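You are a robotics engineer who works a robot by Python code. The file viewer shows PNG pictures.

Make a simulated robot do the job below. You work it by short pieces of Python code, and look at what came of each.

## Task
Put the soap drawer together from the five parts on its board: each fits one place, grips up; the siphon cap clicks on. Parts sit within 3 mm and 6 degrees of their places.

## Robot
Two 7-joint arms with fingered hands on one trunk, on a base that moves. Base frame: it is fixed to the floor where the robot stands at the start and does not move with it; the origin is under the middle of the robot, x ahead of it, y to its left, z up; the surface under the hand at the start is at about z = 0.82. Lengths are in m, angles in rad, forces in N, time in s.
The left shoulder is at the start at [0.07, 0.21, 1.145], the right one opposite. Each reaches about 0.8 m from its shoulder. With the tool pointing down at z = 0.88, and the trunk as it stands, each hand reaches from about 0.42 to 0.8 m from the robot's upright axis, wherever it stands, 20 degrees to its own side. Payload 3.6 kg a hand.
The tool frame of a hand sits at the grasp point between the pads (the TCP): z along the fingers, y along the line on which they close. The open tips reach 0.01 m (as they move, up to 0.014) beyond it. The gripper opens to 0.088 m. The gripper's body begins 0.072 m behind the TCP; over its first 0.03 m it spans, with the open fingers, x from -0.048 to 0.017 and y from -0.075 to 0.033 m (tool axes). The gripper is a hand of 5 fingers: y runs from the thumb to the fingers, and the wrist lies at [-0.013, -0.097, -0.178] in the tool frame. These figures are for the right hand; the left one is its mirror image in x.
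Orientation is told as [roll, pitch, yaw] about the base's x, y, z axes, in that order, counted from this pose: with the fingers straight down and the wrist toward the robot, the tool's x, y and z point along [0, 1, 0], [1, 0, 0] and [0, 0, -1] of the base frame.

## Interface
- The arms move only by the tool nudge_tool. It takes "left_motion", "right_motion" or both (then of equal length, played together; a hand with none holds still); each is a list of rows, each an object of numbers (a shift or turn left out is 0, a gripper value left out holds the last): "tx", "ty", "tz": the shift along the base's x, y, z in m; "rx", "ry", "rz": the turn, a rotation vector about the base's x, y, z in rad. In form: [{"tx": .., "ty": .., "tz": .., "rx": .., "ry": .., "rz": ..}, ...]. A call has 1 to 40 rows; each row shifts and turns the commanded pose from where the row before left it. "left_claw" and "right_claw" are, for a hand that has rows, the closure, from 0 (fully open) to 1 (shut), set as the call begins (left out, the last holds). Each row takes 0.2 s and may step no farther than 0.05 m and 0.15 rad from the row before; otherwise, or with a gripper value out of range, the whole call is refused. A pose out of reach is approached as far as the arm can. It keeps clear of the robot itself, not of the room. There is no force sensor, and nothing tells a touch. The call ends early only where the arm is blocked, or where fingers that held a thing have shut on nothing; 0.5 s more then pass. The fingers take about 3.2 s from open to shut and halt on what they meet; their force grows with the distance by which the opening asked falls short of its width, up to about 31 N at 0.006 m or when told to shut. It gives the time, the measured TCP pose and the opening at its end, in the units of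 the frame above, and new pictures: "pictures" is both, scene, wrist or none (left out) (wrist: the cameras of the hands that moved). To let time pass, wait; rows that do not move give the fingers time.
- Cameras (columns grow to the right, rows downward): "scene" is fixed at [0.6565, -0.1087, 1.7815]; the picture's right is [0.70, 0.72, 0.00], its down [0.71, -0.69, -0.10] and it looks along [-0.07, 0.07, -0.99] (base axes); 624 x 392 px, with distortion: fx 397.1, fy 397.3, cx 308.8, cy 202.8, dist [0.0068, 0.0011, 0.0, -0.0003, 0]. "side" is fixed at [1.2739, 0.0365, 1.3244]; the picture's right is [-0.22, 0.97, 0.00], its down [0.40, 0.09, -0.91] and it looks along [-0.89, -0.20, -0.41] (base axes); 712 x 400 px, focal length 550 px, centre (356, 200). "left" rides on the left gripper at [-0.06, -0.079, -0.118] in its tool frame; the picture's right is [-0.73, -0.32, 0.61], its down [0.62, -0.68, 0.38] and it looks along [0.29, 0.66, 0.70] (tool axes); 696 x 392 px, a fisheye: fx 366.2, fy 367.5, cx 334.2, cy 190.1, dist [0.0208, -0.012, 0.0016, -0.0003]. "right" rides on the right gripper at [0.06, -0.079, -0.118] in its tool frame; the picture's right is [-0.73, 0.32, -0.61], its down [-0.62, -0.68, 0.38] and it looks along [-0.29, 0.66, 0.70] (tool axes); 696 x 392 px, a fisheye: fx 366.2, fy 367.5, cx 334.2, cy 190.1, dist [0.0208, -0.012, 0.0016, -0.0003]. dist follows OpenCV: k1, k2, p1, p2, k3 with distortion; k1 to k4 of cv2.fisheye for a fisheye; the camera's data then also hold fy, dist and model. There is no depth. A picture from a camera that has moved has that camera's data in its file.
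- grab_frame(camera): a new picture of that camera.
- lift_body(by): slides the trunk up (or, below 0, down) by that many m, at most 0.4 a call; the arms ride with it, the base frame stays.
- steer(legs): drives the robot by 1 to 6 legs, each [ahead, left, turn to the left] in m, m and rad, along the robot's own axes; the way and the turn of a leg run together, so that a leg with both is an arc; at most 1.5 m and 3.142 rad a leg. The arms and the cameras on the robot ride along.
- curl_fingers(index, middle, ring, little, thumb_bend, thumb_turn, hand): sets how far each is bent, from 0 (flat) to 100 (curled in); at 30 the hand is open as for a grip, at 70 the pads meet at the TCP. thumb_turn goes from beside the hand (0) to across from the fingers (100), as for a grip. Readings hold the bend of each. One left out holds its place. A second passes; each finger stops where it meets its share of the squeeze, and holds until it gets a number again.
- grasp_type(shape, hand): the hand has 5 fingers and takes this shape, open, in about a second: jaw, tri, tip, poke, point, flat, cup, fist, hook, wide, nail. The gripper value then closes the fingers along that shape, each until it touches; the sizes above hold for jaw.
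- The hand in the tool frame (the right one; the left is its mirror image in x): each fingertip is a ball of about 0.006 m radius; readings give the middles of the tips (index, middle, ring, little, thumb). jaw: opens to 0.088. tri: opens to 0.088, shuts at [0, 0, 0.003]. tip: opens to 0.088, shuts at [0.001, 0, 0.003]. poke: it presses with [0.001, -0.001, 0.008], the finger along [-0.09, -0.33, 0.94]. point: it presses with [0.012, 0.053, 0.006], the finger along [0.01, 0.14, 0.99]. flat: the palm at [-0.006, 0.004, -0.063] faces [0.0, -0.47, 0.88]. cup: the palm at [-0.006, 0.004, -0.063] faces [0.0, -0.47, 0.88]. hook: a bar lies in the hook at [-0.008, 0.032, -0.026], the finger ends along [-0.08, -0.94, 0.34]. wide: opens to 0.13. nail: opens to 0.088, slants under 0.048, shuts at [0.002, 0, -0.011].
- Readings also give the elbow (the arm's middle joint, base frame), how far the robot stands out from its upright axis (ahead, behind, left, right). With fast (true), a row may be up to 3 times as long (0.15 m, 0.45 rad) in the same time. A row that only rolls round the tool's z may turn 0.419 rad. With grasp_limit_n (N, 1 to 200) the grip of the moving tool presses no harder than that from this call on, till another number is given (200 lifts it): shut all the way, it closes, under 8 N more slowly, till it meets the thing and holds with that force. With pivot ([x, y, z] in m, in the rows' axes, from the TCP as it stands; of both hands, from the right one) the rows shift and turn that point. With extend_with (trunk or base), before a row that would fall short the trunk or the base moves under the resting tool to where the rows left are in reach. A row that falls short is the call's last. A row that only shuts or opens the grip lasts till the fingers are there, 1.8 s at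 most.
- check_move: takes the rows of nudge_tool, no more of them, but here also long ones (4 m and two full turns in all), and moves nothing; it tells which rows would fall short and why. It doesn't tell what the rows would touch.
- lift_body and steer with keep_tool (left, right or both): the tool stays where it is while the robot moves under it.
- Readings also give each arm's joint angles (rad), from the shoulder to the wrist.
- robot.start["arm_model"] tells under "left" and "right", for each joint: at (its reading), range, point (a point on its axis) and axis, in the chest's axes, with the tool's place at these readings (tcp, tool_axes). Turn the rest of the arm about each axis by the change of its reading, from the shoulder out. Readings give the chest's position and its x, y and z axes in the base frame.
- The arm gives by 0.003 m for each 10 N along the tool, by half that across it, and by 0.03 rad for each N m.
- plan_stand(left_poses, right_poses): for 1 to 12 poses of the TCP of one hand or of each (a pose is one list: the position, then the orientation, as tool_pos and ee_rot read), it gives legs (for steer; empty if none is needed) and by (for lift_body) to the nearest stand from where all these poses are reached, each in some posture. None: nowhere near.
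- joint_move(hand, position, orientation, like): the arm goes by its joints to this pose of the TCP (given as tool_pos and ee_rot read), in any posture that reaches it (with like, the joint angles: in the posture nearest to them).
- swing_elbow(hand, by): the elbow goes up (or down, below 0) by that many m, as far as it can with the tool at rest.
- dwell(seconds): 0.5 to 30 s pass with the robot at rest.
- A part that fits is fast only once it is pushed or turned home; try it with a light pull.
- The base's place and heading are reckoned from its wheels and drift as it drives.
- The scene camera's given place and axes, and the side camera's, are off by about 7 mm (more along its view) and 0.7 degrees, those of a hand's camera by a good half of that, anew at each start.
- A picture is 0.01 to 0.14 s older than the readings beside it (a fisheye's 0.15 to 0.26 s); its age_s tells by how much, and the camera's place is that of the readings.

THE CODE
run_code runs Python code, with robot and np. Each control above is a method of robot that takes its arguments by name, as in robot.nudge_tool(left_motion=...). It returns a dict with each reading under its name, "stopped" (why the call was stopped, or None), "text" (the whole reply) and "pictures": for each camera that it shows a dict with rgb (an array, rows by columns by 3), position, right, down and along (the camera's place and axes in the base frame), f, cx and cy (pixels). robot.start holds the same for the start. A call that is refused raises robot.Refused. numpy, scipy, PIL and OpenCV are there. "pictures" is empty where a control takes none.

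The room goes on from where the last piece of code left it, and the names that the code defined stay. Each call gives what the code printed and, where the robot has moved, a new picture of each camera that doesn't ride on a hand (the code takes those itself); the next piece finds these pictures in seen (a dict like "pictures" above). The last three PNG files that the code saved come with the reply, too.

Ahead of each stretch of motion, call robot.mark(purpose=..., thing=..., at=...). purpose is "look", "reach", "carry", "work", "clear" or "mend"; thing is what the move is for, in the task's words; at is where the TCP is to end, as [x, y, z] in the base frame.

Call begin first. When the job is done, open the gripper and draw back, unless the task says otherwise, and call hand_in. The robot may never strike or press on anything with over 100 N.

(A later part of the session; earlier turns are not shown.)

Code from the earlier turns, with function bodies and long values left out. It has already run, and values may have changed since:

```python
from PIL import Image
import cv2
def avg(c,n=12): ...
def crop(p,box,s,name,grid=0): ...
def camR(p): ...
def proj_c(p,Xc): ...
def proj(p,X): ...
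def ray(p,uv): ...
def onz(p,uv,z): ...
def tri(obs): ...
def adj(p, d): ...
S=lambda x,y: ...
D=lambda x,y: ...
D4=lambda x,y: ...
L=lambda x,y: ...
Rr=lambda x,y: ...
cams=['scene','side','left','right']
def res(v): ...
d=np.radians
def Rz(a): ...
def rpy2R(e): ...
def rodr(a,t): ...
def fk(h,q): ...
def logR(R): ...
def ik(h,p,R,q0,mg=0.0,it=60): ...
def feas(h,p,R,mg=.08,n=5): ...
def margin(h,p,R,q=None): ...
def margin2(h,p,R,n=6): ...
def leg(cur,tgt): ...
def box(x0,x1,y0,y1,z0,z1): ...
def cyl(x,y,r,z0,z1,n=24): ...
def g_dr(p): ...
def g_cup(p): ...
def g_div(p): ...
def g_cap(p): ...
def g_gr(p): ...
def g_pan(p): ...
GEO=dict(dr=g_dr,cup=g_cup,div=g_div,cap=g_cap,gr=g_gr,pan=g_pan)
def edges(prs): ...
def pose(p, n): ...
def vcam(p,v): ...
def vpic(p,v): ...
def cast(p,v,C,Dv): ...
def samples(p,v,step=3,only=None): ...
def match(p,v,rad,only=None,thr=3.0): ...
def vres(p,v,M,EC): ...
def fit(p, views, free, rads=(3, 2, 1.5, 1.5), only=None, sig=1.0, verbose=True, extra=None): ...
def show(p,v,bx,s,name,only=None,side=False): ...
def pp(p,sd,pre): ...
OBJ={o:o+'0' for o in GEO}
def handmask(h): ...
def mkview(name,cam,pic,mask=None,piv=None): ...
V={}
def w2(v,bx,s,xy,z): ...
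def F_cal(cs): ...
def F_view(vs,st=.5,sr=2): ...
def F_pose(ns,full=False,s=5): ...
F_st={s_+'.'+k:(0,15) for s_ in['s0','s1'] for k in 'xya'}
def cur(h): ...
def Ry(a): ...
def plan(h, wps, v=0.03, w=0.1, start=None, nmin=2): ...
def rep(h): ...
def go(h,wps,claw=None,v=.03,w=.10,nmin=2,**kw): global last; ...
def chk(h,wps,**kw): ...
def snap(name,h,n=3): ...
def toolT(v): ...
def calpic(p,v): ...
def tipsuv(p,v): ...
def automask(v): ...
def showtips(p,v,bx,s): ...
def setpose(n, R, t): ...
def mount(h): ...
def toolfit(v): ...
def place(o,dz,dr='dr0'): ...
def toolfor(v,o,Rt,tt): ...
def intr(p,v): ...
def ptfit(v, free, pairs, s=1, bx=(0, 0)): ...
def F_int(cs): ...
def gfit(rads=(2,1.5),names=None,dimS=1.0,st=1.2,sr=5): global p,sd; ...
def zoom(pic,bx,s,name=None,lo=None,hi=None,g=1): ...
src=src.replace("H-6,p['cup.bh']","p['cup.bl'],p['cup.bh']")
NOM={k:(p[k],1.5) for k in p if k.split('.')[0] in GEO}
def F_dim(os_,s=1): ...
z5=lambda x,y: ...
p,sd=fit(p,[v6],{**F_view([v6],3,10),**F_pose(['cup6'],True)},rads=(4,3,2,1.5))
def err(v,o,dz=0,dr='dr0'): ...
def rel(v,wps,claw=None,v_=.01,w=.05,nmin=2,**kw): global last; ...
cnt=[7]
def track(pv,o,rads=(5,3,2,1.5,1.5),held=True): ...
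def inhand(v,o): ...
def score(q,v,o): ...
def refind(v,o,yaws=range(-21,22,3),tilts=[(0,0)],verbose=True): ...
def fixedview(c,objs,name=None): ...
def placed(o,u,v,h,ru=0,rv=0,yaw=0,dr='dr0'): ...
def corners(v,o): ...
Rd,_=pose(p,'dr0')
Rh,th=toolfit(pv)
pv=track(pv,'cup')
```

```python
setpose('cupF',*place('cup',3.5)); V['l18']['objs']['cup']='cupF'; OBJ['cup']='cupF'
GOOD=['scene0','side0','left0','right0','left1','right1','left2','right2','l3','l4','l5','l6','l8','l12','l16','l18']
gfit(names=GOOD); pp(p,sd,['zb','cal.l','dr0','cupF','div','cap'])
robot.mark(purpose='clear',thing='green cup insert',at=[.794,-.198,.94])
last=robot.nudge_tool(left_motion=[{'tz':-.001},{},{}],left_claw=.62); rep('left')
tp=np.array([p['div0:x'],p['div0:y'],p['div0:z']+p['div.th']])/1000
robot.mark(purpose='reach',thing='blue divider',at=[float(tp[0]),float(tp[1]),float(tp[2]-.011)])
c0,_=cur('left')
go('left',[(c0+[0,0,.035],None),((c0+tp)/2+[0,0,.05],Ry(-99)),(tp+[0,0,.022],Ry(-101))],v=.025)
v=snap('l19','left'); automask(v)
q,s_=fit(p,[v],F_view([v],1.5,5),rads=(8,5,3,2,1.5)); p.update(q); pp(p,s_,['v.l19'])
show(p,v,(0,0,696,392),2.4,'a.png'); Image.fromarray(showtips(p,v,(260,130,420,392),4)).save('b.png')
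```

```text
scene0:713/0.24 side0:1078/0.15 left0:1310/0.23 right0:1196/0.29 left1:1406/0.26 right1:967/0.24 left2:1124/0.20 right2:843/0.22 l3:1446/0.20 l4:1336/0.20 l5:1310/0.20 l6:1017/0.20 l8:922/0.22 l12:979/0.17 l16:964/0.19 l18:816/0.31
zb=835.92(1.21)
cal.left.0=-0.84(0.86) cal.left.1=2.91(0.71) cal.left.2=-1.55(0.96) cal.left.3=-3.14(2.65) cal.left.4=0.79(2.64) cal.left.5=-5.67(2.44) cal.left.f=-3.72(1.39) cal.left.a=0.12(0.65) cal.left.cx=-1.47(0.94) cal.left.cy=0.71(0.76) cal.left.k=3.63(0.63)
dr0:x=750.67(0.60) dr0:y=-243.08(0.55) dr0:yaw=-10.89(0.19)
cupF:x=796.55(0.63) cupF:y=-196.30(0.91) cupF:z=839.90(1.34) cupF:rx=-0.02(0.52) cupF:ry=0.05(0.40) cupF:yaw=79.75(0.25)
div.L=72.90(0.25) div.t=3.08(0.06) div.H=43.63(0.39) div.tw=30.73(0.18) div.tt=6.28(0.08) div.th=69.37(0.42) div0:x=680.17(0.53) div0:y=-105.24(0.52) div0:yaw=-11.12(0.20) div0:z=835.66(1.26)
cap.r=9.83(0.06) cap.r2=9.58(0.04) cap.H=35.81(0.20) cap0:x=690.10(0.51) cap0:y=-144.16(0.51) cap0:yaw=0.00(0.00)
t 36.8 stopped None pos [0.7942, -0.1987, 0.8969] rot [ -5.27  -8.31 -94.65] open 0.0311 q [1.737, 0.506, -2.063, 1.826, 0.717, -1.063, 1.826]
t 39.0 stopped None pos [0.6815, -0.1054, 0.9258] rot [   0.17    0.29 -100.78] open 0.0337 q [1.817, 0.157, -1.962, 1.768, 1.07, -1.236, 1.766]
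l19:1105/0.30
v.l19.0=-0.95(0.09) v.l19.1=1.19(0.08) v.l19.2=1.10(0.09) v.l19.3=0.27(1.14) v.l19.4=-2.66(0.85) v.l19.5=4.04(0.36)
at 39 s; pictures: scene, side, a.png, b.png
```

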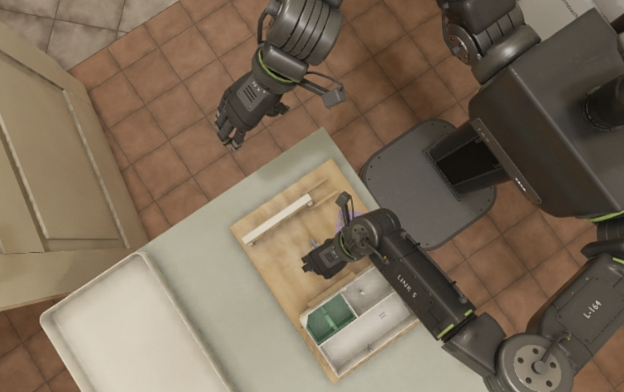

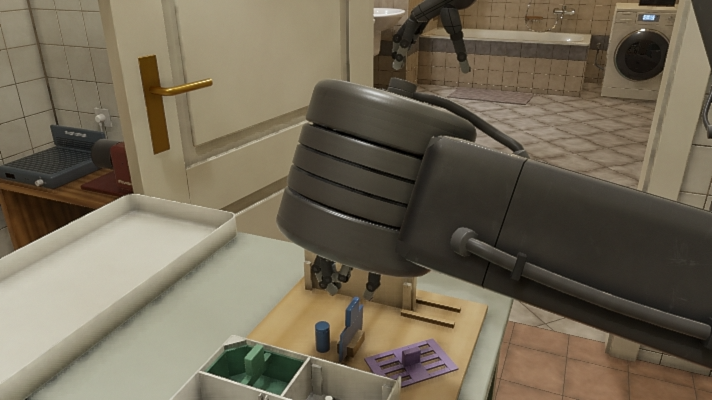

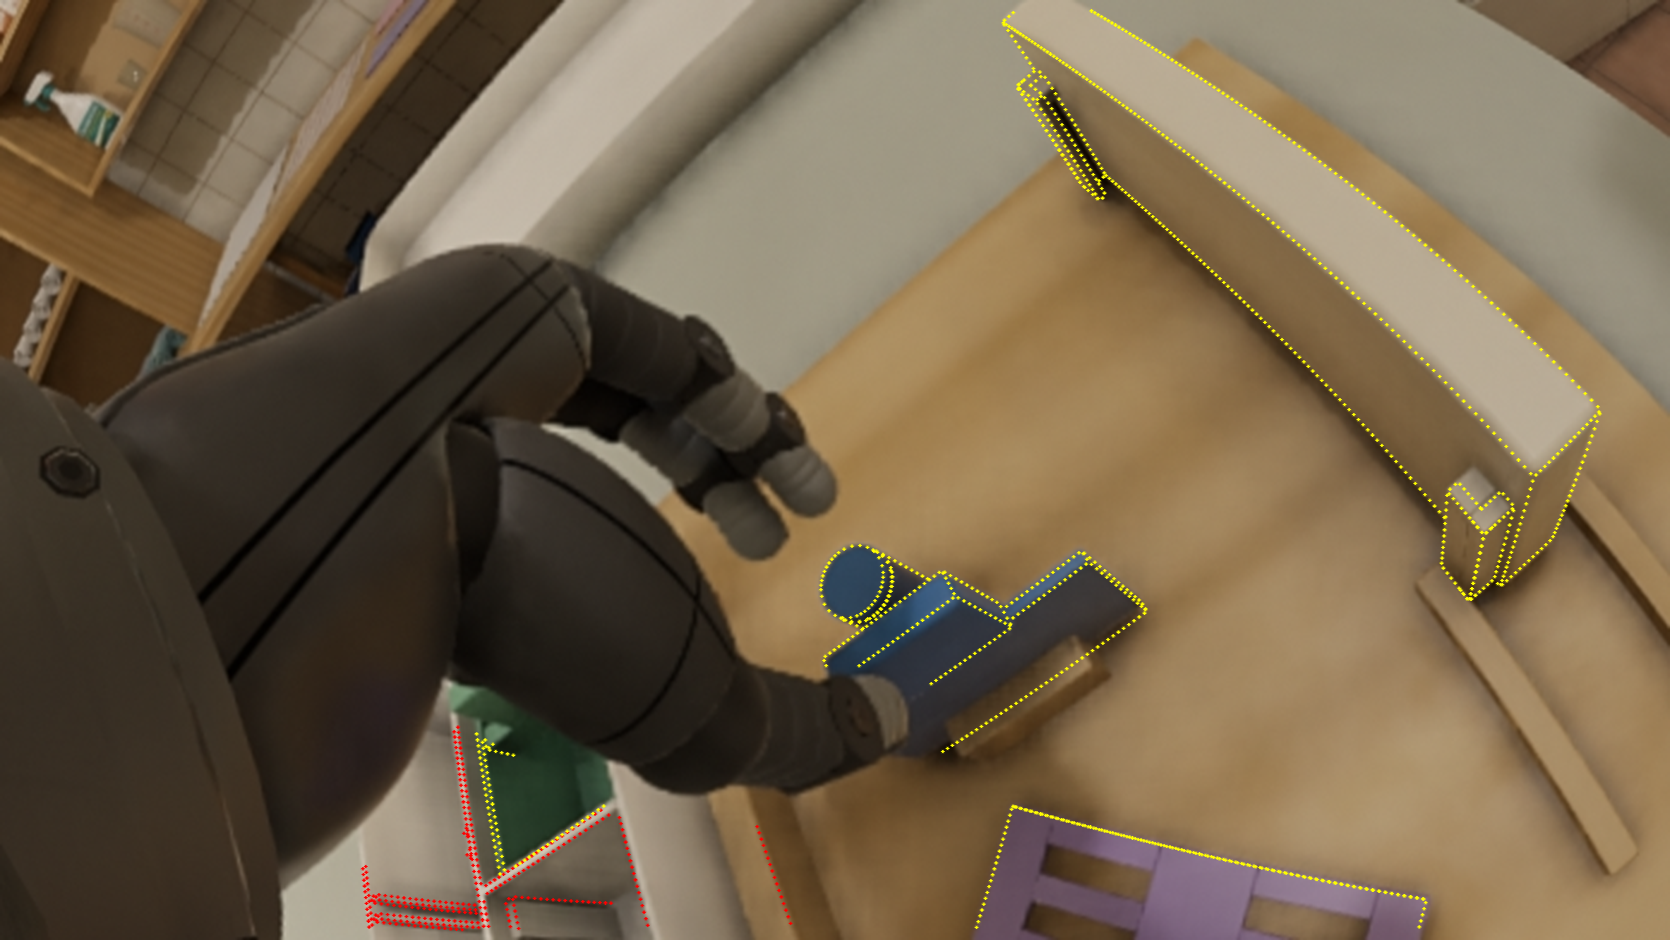

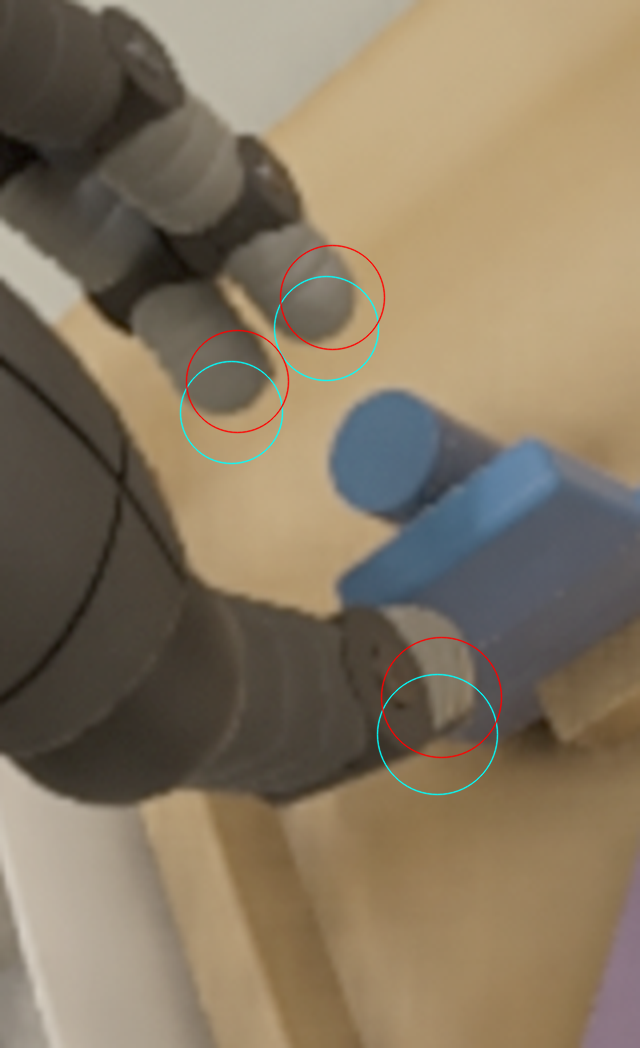

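```python
def calpic(p,v):
    return adj(intr(p,v),np.array([p.get('cal.%s.%d'%(v['cam'],i),0) for i in range(6)])/1000)
p['pan.hi']=78.;NOM['pan.hi']=(78,2)
GOOD.append('l19'); gfit(names=GOOD); pp(p,sd,['zb','cal.l','div','v.l19'])
tp=np.array([p['div0:x'],p['div0:y'],p['div0:z']+p['div.th']])/1000; tR=Ry(p['div0:yaw']-90)
rel(V['l19'],[(tp+tR@[0,.0012,.011],tR)],v_=.012)
v=snap('l20','left'); automask(v); q,s_=fit(p,[v],F_view([v],1.5,5),rads=(8,5,3,2,1.5)); p.update(q); inhand(v,'div')
Rh,th=toolfit(v); off=Rh.T@(tp-th); print(off)
cnt[0]=21
if abs(off[0])<.002 and abs(off[1]+.0012)<.002:
    last=robot.nudge_tool(left_motion=[{}],left_claw=1.0,grasp_limit_n=8); rep('left')
    pv=track(v,'div'); refind(pv,'div',yaws=range(-8,9,4),tilts=[(0,0),(3,0),(-3,0)]); show(p,pv,(230,100,600,392),4,'a.png')
```

```text
scene0:756/0.24 side0:1076/0.16 left0:1309/0.24 right0:1193/0.28 left1:1423/0.27 right1:980/0.25 left2:1157/0.21 right2:848/0.23 l3:1458/0.19 l4:1340/0.21 l5:1320/0.20 l6:1036/0.20 l8:937/0.21 l12:988/0.16 l16:972/0.19 l18:836/0.33 l19:1093/0.27
zb=835.91(1.21)
cal.left.0=-0.93(0.85) cal.left.1=2.81(0.70) cal.left.2=-1.66(0.95) cal.left.3=-3.08(2.50) cal.left.4=1.12(2.46) cal.left.5=-5.86(2.32) cal.left.f=-3.28(1.12) cal.left.a=0.21(0.55) cal.left.cx=-1.51(0.83) cal.left.cy=0.47(0.70) cal.left.k=4.07(0.59)
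div.L=72.94(0.21) div.t=3.07(0.06) div.H=43.73(0.38) div.tw=30.84(0.16) div.tt=6.21(0.08) div.th=69.26(0.39) div0:x=680.26(0.51) div0:y=-105.38(0.51) div0:yaw=-11.07(0.19) div0:z=835.62(1.25)
v.l19.0=-0.89(0.53) v.l19.1=1.02(0.53) v.l19.2=0.95(0.38) v.l19.3=-0.10(1.95) v.l19.4=-3.32(1.77) v.l19.5=3.90(1.58)
t 40.1 stopped None pos [0.6785, -0.1063, 0.8941] rot [  -0.11    0.   -101.36] open 0.0337 q [1.77, 0.133, -2.014, 1.745, 1.0, -1.192, 1.81]
l20:919/0.27
l20 top in tool [ 1.4 -0.  -9.3] up axis [ 0.003  0.003 -1.   ] x axis deg -0.1 [ -7.2  23.5   3.7   7.9  22.4   3.2   0.1 -25.2   3.3] [55.0, 55.0, 95.0, 96.0, 55.0, 100.0]
[ 0.0014 -0.     -0.0093]
t 42.4 stopped None pos [0.6784, -0.1061, 0.8938] rot [  -0.11    0.   -101.36] open 0.0041 q [1.768, 0.133, -2.016, 1.745, 1.0, -1.192, 1.812]
l21:903/0.27
v.l21.0=-0.61(0.08) v.l21.1=1.25(0.07) v.l21.2=0.07(0.09) v.l21.3=-3.95(1.32) v.l21.4=-1.46(1.01) v.l21.5=3.53(0.37)
div21:x=680.09(0.30) div21:y=-105.60(0.71) div21:z=828.76(1.47) div21:rx=3.30(0.40) div21:ry=0.08(0.47) div21:yaw=-10.40(0.63)
div off its place (drawer axes): mm [-204.84   31.66   -7.14] deg [3.23 0.69 0.46]
l21:915/0.27
score 66.44265260609605
div off its place (drawer axes): mm [-205.29   33.     -4.23] deg [6.5  1.8  0.13]
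l21 top in tool [ 3.   6.9 -6.7] up axis [ 0.033  0.118 -0.992] x axis deg -0.5 [-7.1  8.3  2.7  7.7  8.2  3.4  0.2 -7.8  2. ] [68.0, 69.0, 99.0, 100.0, 68.0, 100.0]
at 42 s; pictures: scene, side, a.png
```

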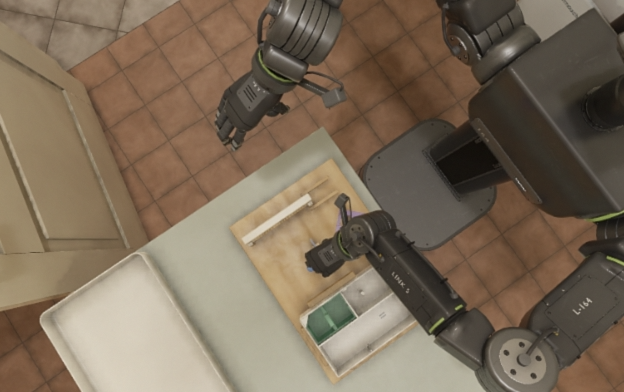

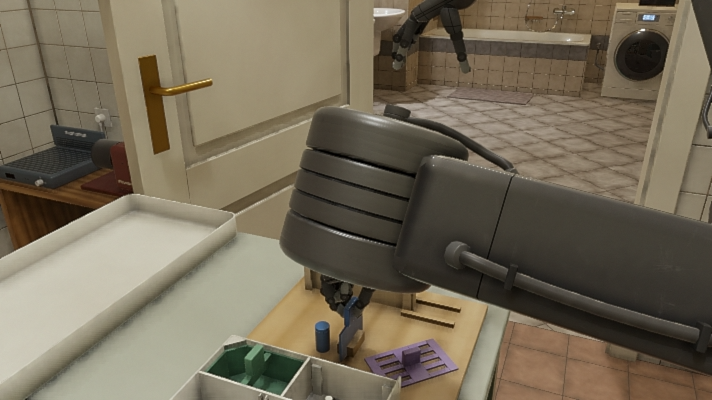

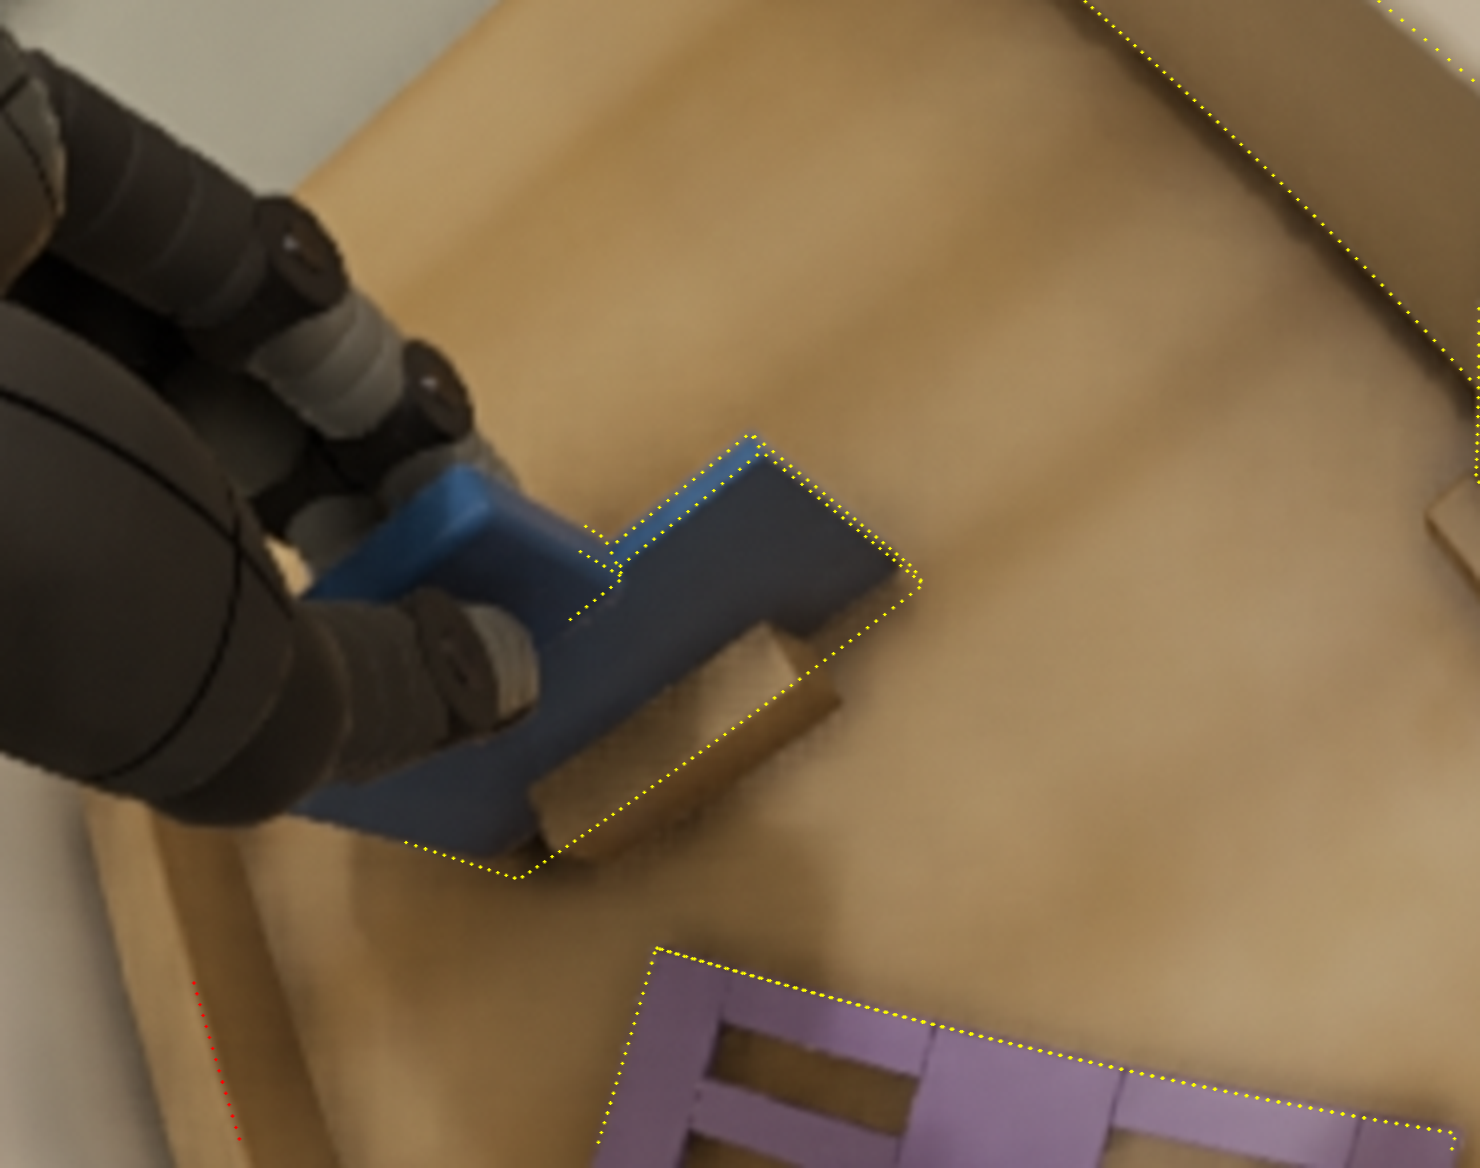

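```python
src=src.replace("ok&=~v['mask'][iu[:,1],iu[:,0]]","ok&=~v.get('mask_'+o,v['mask'])[iu[:,1],iu[:,0]]"); exec(src)
def thumbmask(v,o):
    m=np.zeros((392,696),np.uint8); uv,rr=tipsuv(p,v); h=v['cam']
    poly=np.array([(-40,140),(80,120),(215,95),(250,110),(262,185),(292,215),(308,250),(325,300),(290,345),(190,300),(130,392),(-40,392)]); k=np.array([295,283])
    if h=='right': poly[:,0]=668-poly[:,0]; k[0]=668-k[0]
    cv2.fillPoly(m,[poly],1); cv2.line(m,tuple(map(int,k)),tuple(map(int,uv[4]+[-5 if h=='left' else 5,-1])),1,int(2*rr[4]+14)); v['mask_'+o]=m>0
def gripprior(v,o,x0,z0,sx=1.2,sy=.6,sz=1.2):
    n=v['objs'][o]; Rh,th=toolfit(v); F=np.array(v['rd'][v['cam']+'_fingertips'])*1000; y0=((F[0,1]+F[1,1])/2+F[4,1])/2
    def ex(q):
        R,t=pose(q,n); g=Rh.T@(t+R@[0,0,q.get(o+'.th',q.get(o+'.H'))-11]-th*1000)
        return (g-[x0,y0,z0+11])/[sx,sy,sz]
    return ex
def refind(v,o,yaws=range(-8,9,4),tilts=[(0,0),(4,0),(-4,0),(0,4),(0,-4)],gp=None):
    n=v['objs'][o]; R,t=pose(p,n); Rh,th=toolfit(v); th=th*1000; best=None; ex=gripprior(v,o,*gp) if gp else None
    for y in yaws:
      for tx,ty in tilts:
        Z=Rz(d(y))@cv2.Rodrigues(Rh@np.radians([tx,ty,0.]))[0]; setpose(n,Z@R,th+Z@(t-th))
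        try: q,_=fit(p,[v],F_pose([n],True,2.5),rads=(7,4,2.5,1.5),only=[o],verbose=False,extra=ex)
        except Exception as e: continue
        s=score(q,v,o)
        if best is None or s>best[0]: best=(s,q)
    p.update(best[1]); q,s_=fit(p,[v],{**{k:(p[k],x[1]) for k,x in F_view([v],1.2,4).items()},**F_pose([n],True)},rads=(2,1.5,1.5),extra=ex); p.update(q)
    print('score %.0f'%best[0],'sd',{k.split(':')[1]:round(float(x),2) for k,x in s_.items() if ':' in k}); err(v,o,dr=v['objs']['dr']); inhand(v,o)
thumbmask(pv,'div'); thumbmask(V['l20'],'div'); setpose('div21',*pose(p,'div0'))
for v in [pv,V['l20']]:
    m=v['mask_div'].astype(np.uint8); cv2.fillPoly(m,[np.array([(358,298),(422,251),(445,276),(372,320)])],1); v['mask_div']=m>0
refind(pv,'div',yaws=[0],tilts=[(0,0)],gp=(1.4,-9.3)); show(p,pv,(270,170,500,340),5,'a.png'); show(p,V['l20'],(270,170,500,340),5,'b.png')
```

```text
l21:945/0.27
score 91 sd {'x': 0.2, 'y': 0.31, 'yaw': 0.28, 'z': 0.6, 'rx': 0.34, 'ry': 0.26}
div off its place (drawer axes): mm [-205.1    30.88    0.41] deg [0.15 0.18 0.39]
l21 top in tool [  1.3   1.5 -11.8] up axis [ 0.004  0.008 -1.   ] x axis deg -0.7 [-7.1  8.3  2.7  7.7  8.2  3.4  0.2 -7.8  2. ] [68.0, 69.0, 99.0, 100.0, 68.0, 100.0]
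at 42 s; pictures: a.png, b.png
```

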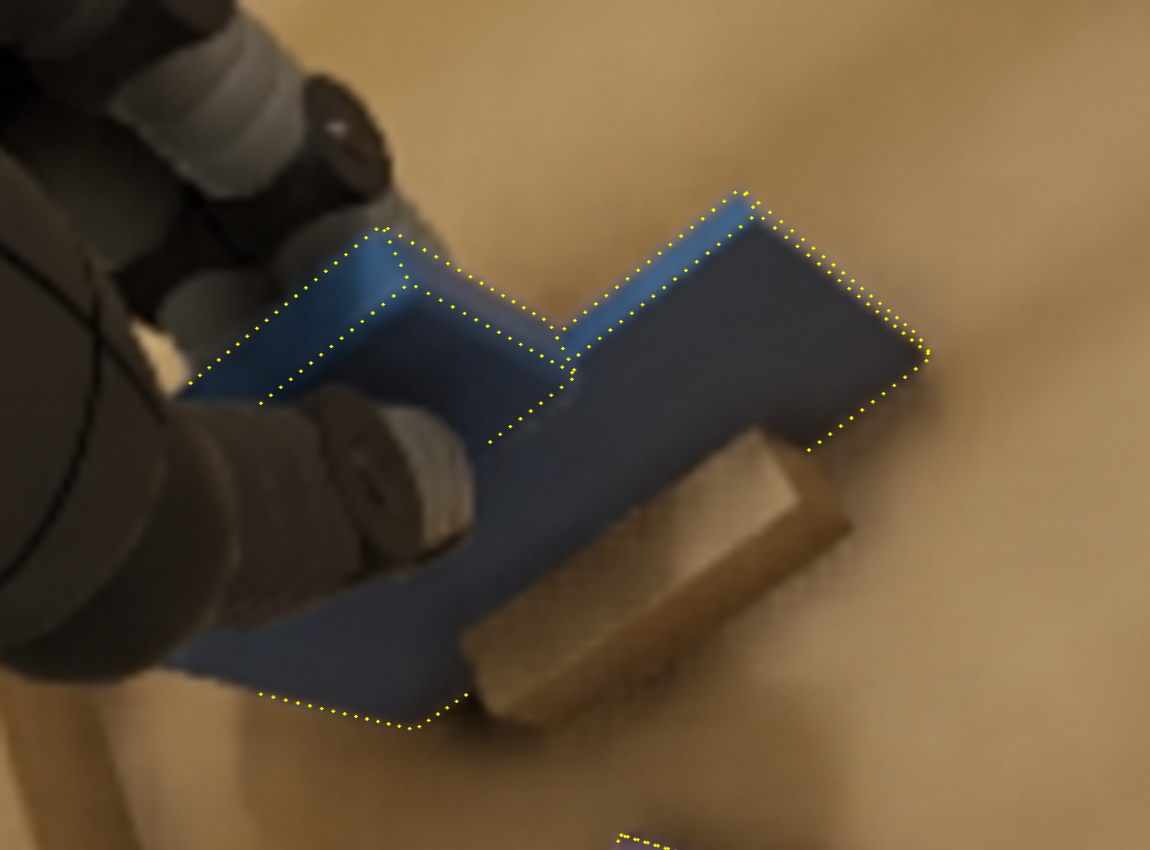

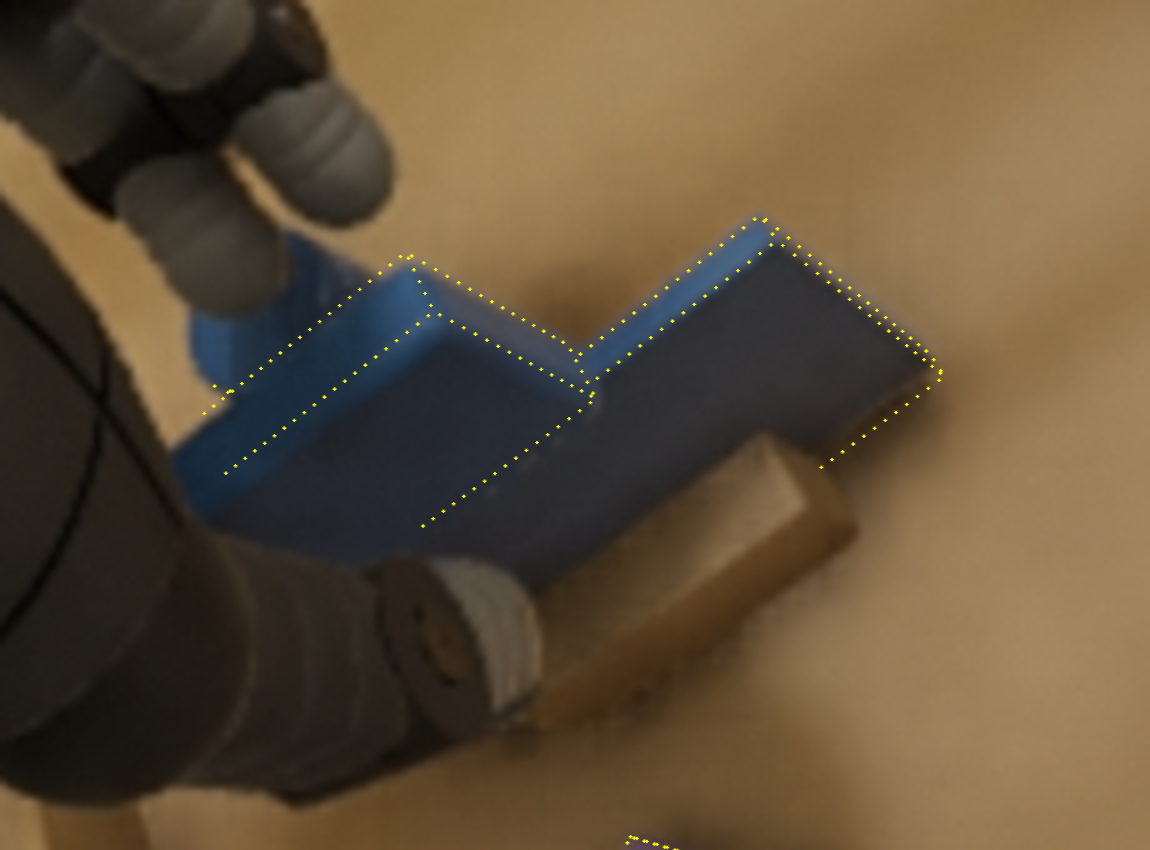

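```python
tp,tR=toolfor(pv,'div',*place('div',p['dr.H']+8)); Rh,th=toolfit(pv)
robot.mark(purpose='carry',thing='blue divider',at=[float(tp[0]),float(tp[1]),.897])
rel(pv,[(th+[0,0,.03],None),(th+[.012,-.004,.07],None),(tp+[-.03,.01,.016],tR),(tp,tR)],v_=.022,w=.1)
pv=track(pv,'div'); thumbmask(pv,'div'); refind(pv,'div',gp=(1.4,-10.5)); show(p,pv,(230,100,696,392),3.5,'a.png')
```

```text
t 45.6 stopped None pos [0.8748, -0.1742, 0.9531] rot [  -0.23    0.   -101.93] open 0.0041 q [1.969, 0.752, -2.103, 1.983, 1.059, -1.012, 1.405]
l22:1486/0.46
v.l22.0=-1.81(0.10) v.l22.1=-0.06(0.12) v.l22.2=1.15(0.13) v.l22.3=-4.38(1.17) v.l22.4=3.21(1.19) v.l22.5=-3.02(0.48)
div22:x=872.75(0.20) div22:y=-173.73(0.44) div22:z=896.52(0.96) div22:rx=1.60(0.29) div22:ry=0.26(0.33) div22:yaw=-11.53(0.35)
div off its place (drawer axes): mm [-2.8   1.05 60.62] deg [ 1.52  0.56 -0.67]
l22:1536/0.46
score 120 sd {'x': 0.18, 'y': 0.26, 'yaw': 0.23, 'z': 0.53, 'rx': 0.22, 'ry': 0.24}
div off its place (drawer axes): mm [-3.91  1.72 61.81] deg [ 1.07  1.36 -0.71]
l22 top in tool [  1.    1.  -12.7] up axis [ 0.017  0.024 -1.   ] x axis deg -0.5 [-7.1  8.3  2.7  7.7  8.2  3.4  0.2 -7.8  2. ] [68.0, 69.0, 100.0, 100.0, 68.0, 100.0]
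at 46 s; pictures: scene, side, a.png
```

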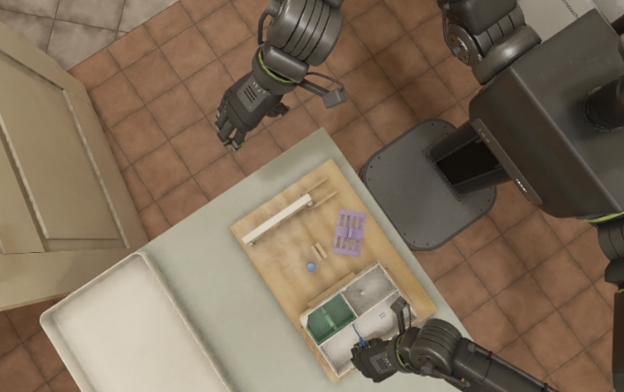

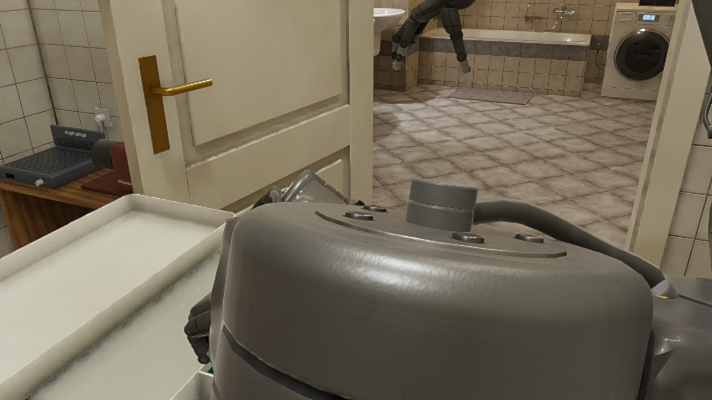

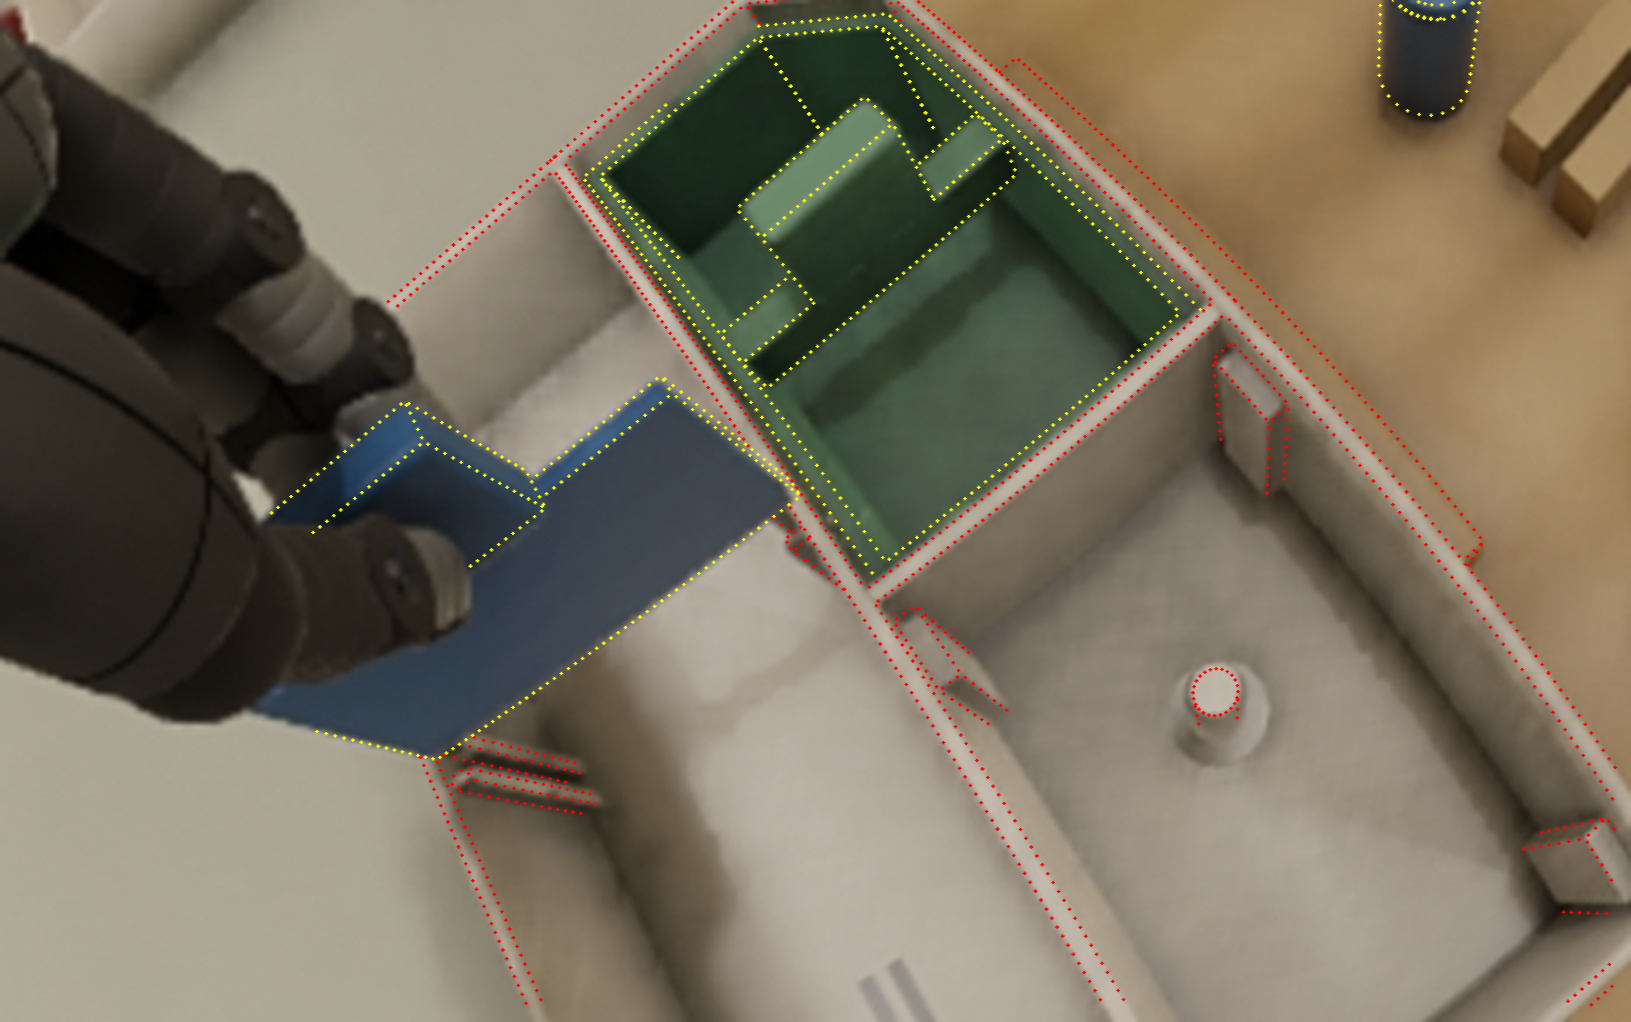

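```python
for k in ['x','y','yaw']: p['dr1:'+k]=p['dr0:'+k]
for n in ['l18','l19','l20','l21','l22']: V[n]['objs']['dr']='dr1'
OBJ['dr']='dr1'
setpose('div0',*pose(p,'div0')); setpose('cup18',*pose(p,'cupF')); V['l18']['objs']['cup']='cup18'
NOM.update({'div.H':(43,2),'div.th':(68,2)})
GOOD+=['l20','l21','l22']
def gfit(rads=(2,1.5),names=None,dimS=1.0,st=1.0,sr=4,extra=None):
    global p,sd
    vs=[V[n] for n in names] if names else list(V.values()); pn={n for v in vs for n in v['objs'].values()}
    fl=[n for n in pn if n+':rx' in p]
    p,sd=fit(p,vs,{**F_cal(cams),**F_int(cams),**F_view(vs,st,sr),**F_pose(pn),**F_pose(fl,True),**F_st,**F_dim(GEO,dimS),'zb':(835,3)},rads=rads,extra=extra)
gfit((3,2,1.5,1.5),names=GOOD); pp(p,sd,['zb','cal.l','dr','div.','div0','cupF','v.l22']); err(pv,'div',dr='dr1'); err(pv,'cup',dr='dr1')
for n in ['l20','l21','l22']: inhand(V[n],'div')
show(p,pv,(330,200,500,345),5,'a.png',side=True); zoom(pv['pic'],(470,180,696,392),6,'b.png')
```

```text
scene0:754/0.26 side0:1073/0.15 left0:1314/0.27 right0:1217/0.29 left1:1413/0.27 right1:968/0.25 left2:1148/0.20 right2:847/0.24 l3:1517/0.19 l4:1418/0.20 l5:1390/0.19 l6:1018/0.18 l8:977/0.21 l12:973/0.15 l16:962/0.17 l18:842/0.21 l19:1074/0.20 l20:933/0.20 l21:956/0.22 l22:1565/0.21
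zb=835.39(1.10)
cal.left.0=-0.63(0.75) cal.left.1=3.12(0.61) cal.left.2=-2.23(0.86) cal.left.3=-1.86(2.15) cal.left.4=-2.22(2.13) cal.left.5=-6.20(1.89) cal.left.f=0.18(0.93) cal.left.a=0.12(0.50) cal.left.cx=-2.53(0.71) cal.left.cy=0.29(0.61) cal.left.k=2.42(0.56)
dr.W=149.37(0.28) dr.L=219.63(0.35) dr.H=52.45(0.18) dr.t=2.61(0.03) dr.m=71.32(0.13) dr.c=109.81(0.19) dr.f=7.01(0.57) dr.ft=2.60(0.23) dr.ch=19.96(0.15) dr.sv=89.88(0.19) dr.sg=4.72(0.17) dr.rw=2.87(0.12) dr.rd=4.26(0.14) dr.rh=50.56(0.36) dr.fl=2.50(0.10) dr.tu=36.30(0.15) dr.tv=149.83(0.27) dr.tr=3.66(0.09) dr.th=33.91(0.37) dr0:x=751.11(0.49) dr0:y=-243.28(0.46) dr0:yaw=-10.93(0.14) dr.w0=-14.29(0.06) dr.w1=-1.11(1.50) dr.w2=30.23(0.25) dr.w3=159.00(0.36) dr.w4=18.85(0.21) dr.s0=25.92(0.76) dr.s1=122.23(1.39) dr.s2=219.94(0.42) dr.s3=234.63(0.44) dr.s4=3.57(0.97) dr.ld=4.06(0.07) dr.l0=1.37(0.17) dr.l1=14.32(0.13) dr.lh=44.29(0.24) dr1:x=751.36(0.50) dr1:y=-244.38(0.47) dr1:yaw=-10.48(0.15)
div.L=73.04(0.18) div.t=3.06(0.05) div.H=41.07(0.39) div.tw=30.63(0.14) div.tt=6.97(0.07) div.th=66.49(0.42)
div0:x=680.22(0.42) div0:y=-106.83(0.42) div0:yaw=-10.95(0.15) div0:z=838.07(1.15) div0:rx=-1.75(0.09) div0:ry=0.47(0.11)
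cupF:x=796.27(0.48) cupF:y=-196.28(0.51) cupF:z=839.30(1.11) cupF:rx=0.03(0.21) cupF:ry=0.23(0.23) cupF:yaw=79.52(0.18)
v.l22.0=-1.79(0.38) v.l22.1=-0.60(0.43) v.l22.2=0.70(0.32) v.l22.3=-1.56(1.74) v.l22.4=3.42(1.61) v.l22.5=-0.05(1.40)
div off its place (drawer axes): mm [-4.7   2.9  63.53] deg [ 2.83  2.42 -1.31]
cup off its place (drawer axes): mm [-0.9  -0.1   3.91] deg [-0.02  0.23  0.  ]
l20 top in tool [ 1.4 -1.3 -9.3] up axis [ 0.004 -0.031 -1.   ] x axis deg -0.3 [ -7.2  23.5   3.7   7.9  22.4   3.2   0.1 -25.2   3.3] [55.0, 55.0, 95.0, 96.0, 55.0, 100.0]
l21 top in tool [ 2.   2.9 -9.6] up axis [ 0.017  0.037 -0.999] x axis deg -0.7 [-7.1  8.3  2.7  7.7  8.2  3.4  0.2 -7.8  2. ] [68.0, 69.0, 99.0, 100.0, 68.0, 100.0]
l22 top in tool [  1.7   1.9 -11.4] up axis [ 0.036  0.052 -0.998] x axis deg -0.2 [-7.1  8.3  2.7  7.7  8.2  3.4  0.2 -7.8  2. ] [68.0, 69.0, 100.0, 100.0, 68.0, 100.0]
at 46 s; pictures: a.png, b.png
```

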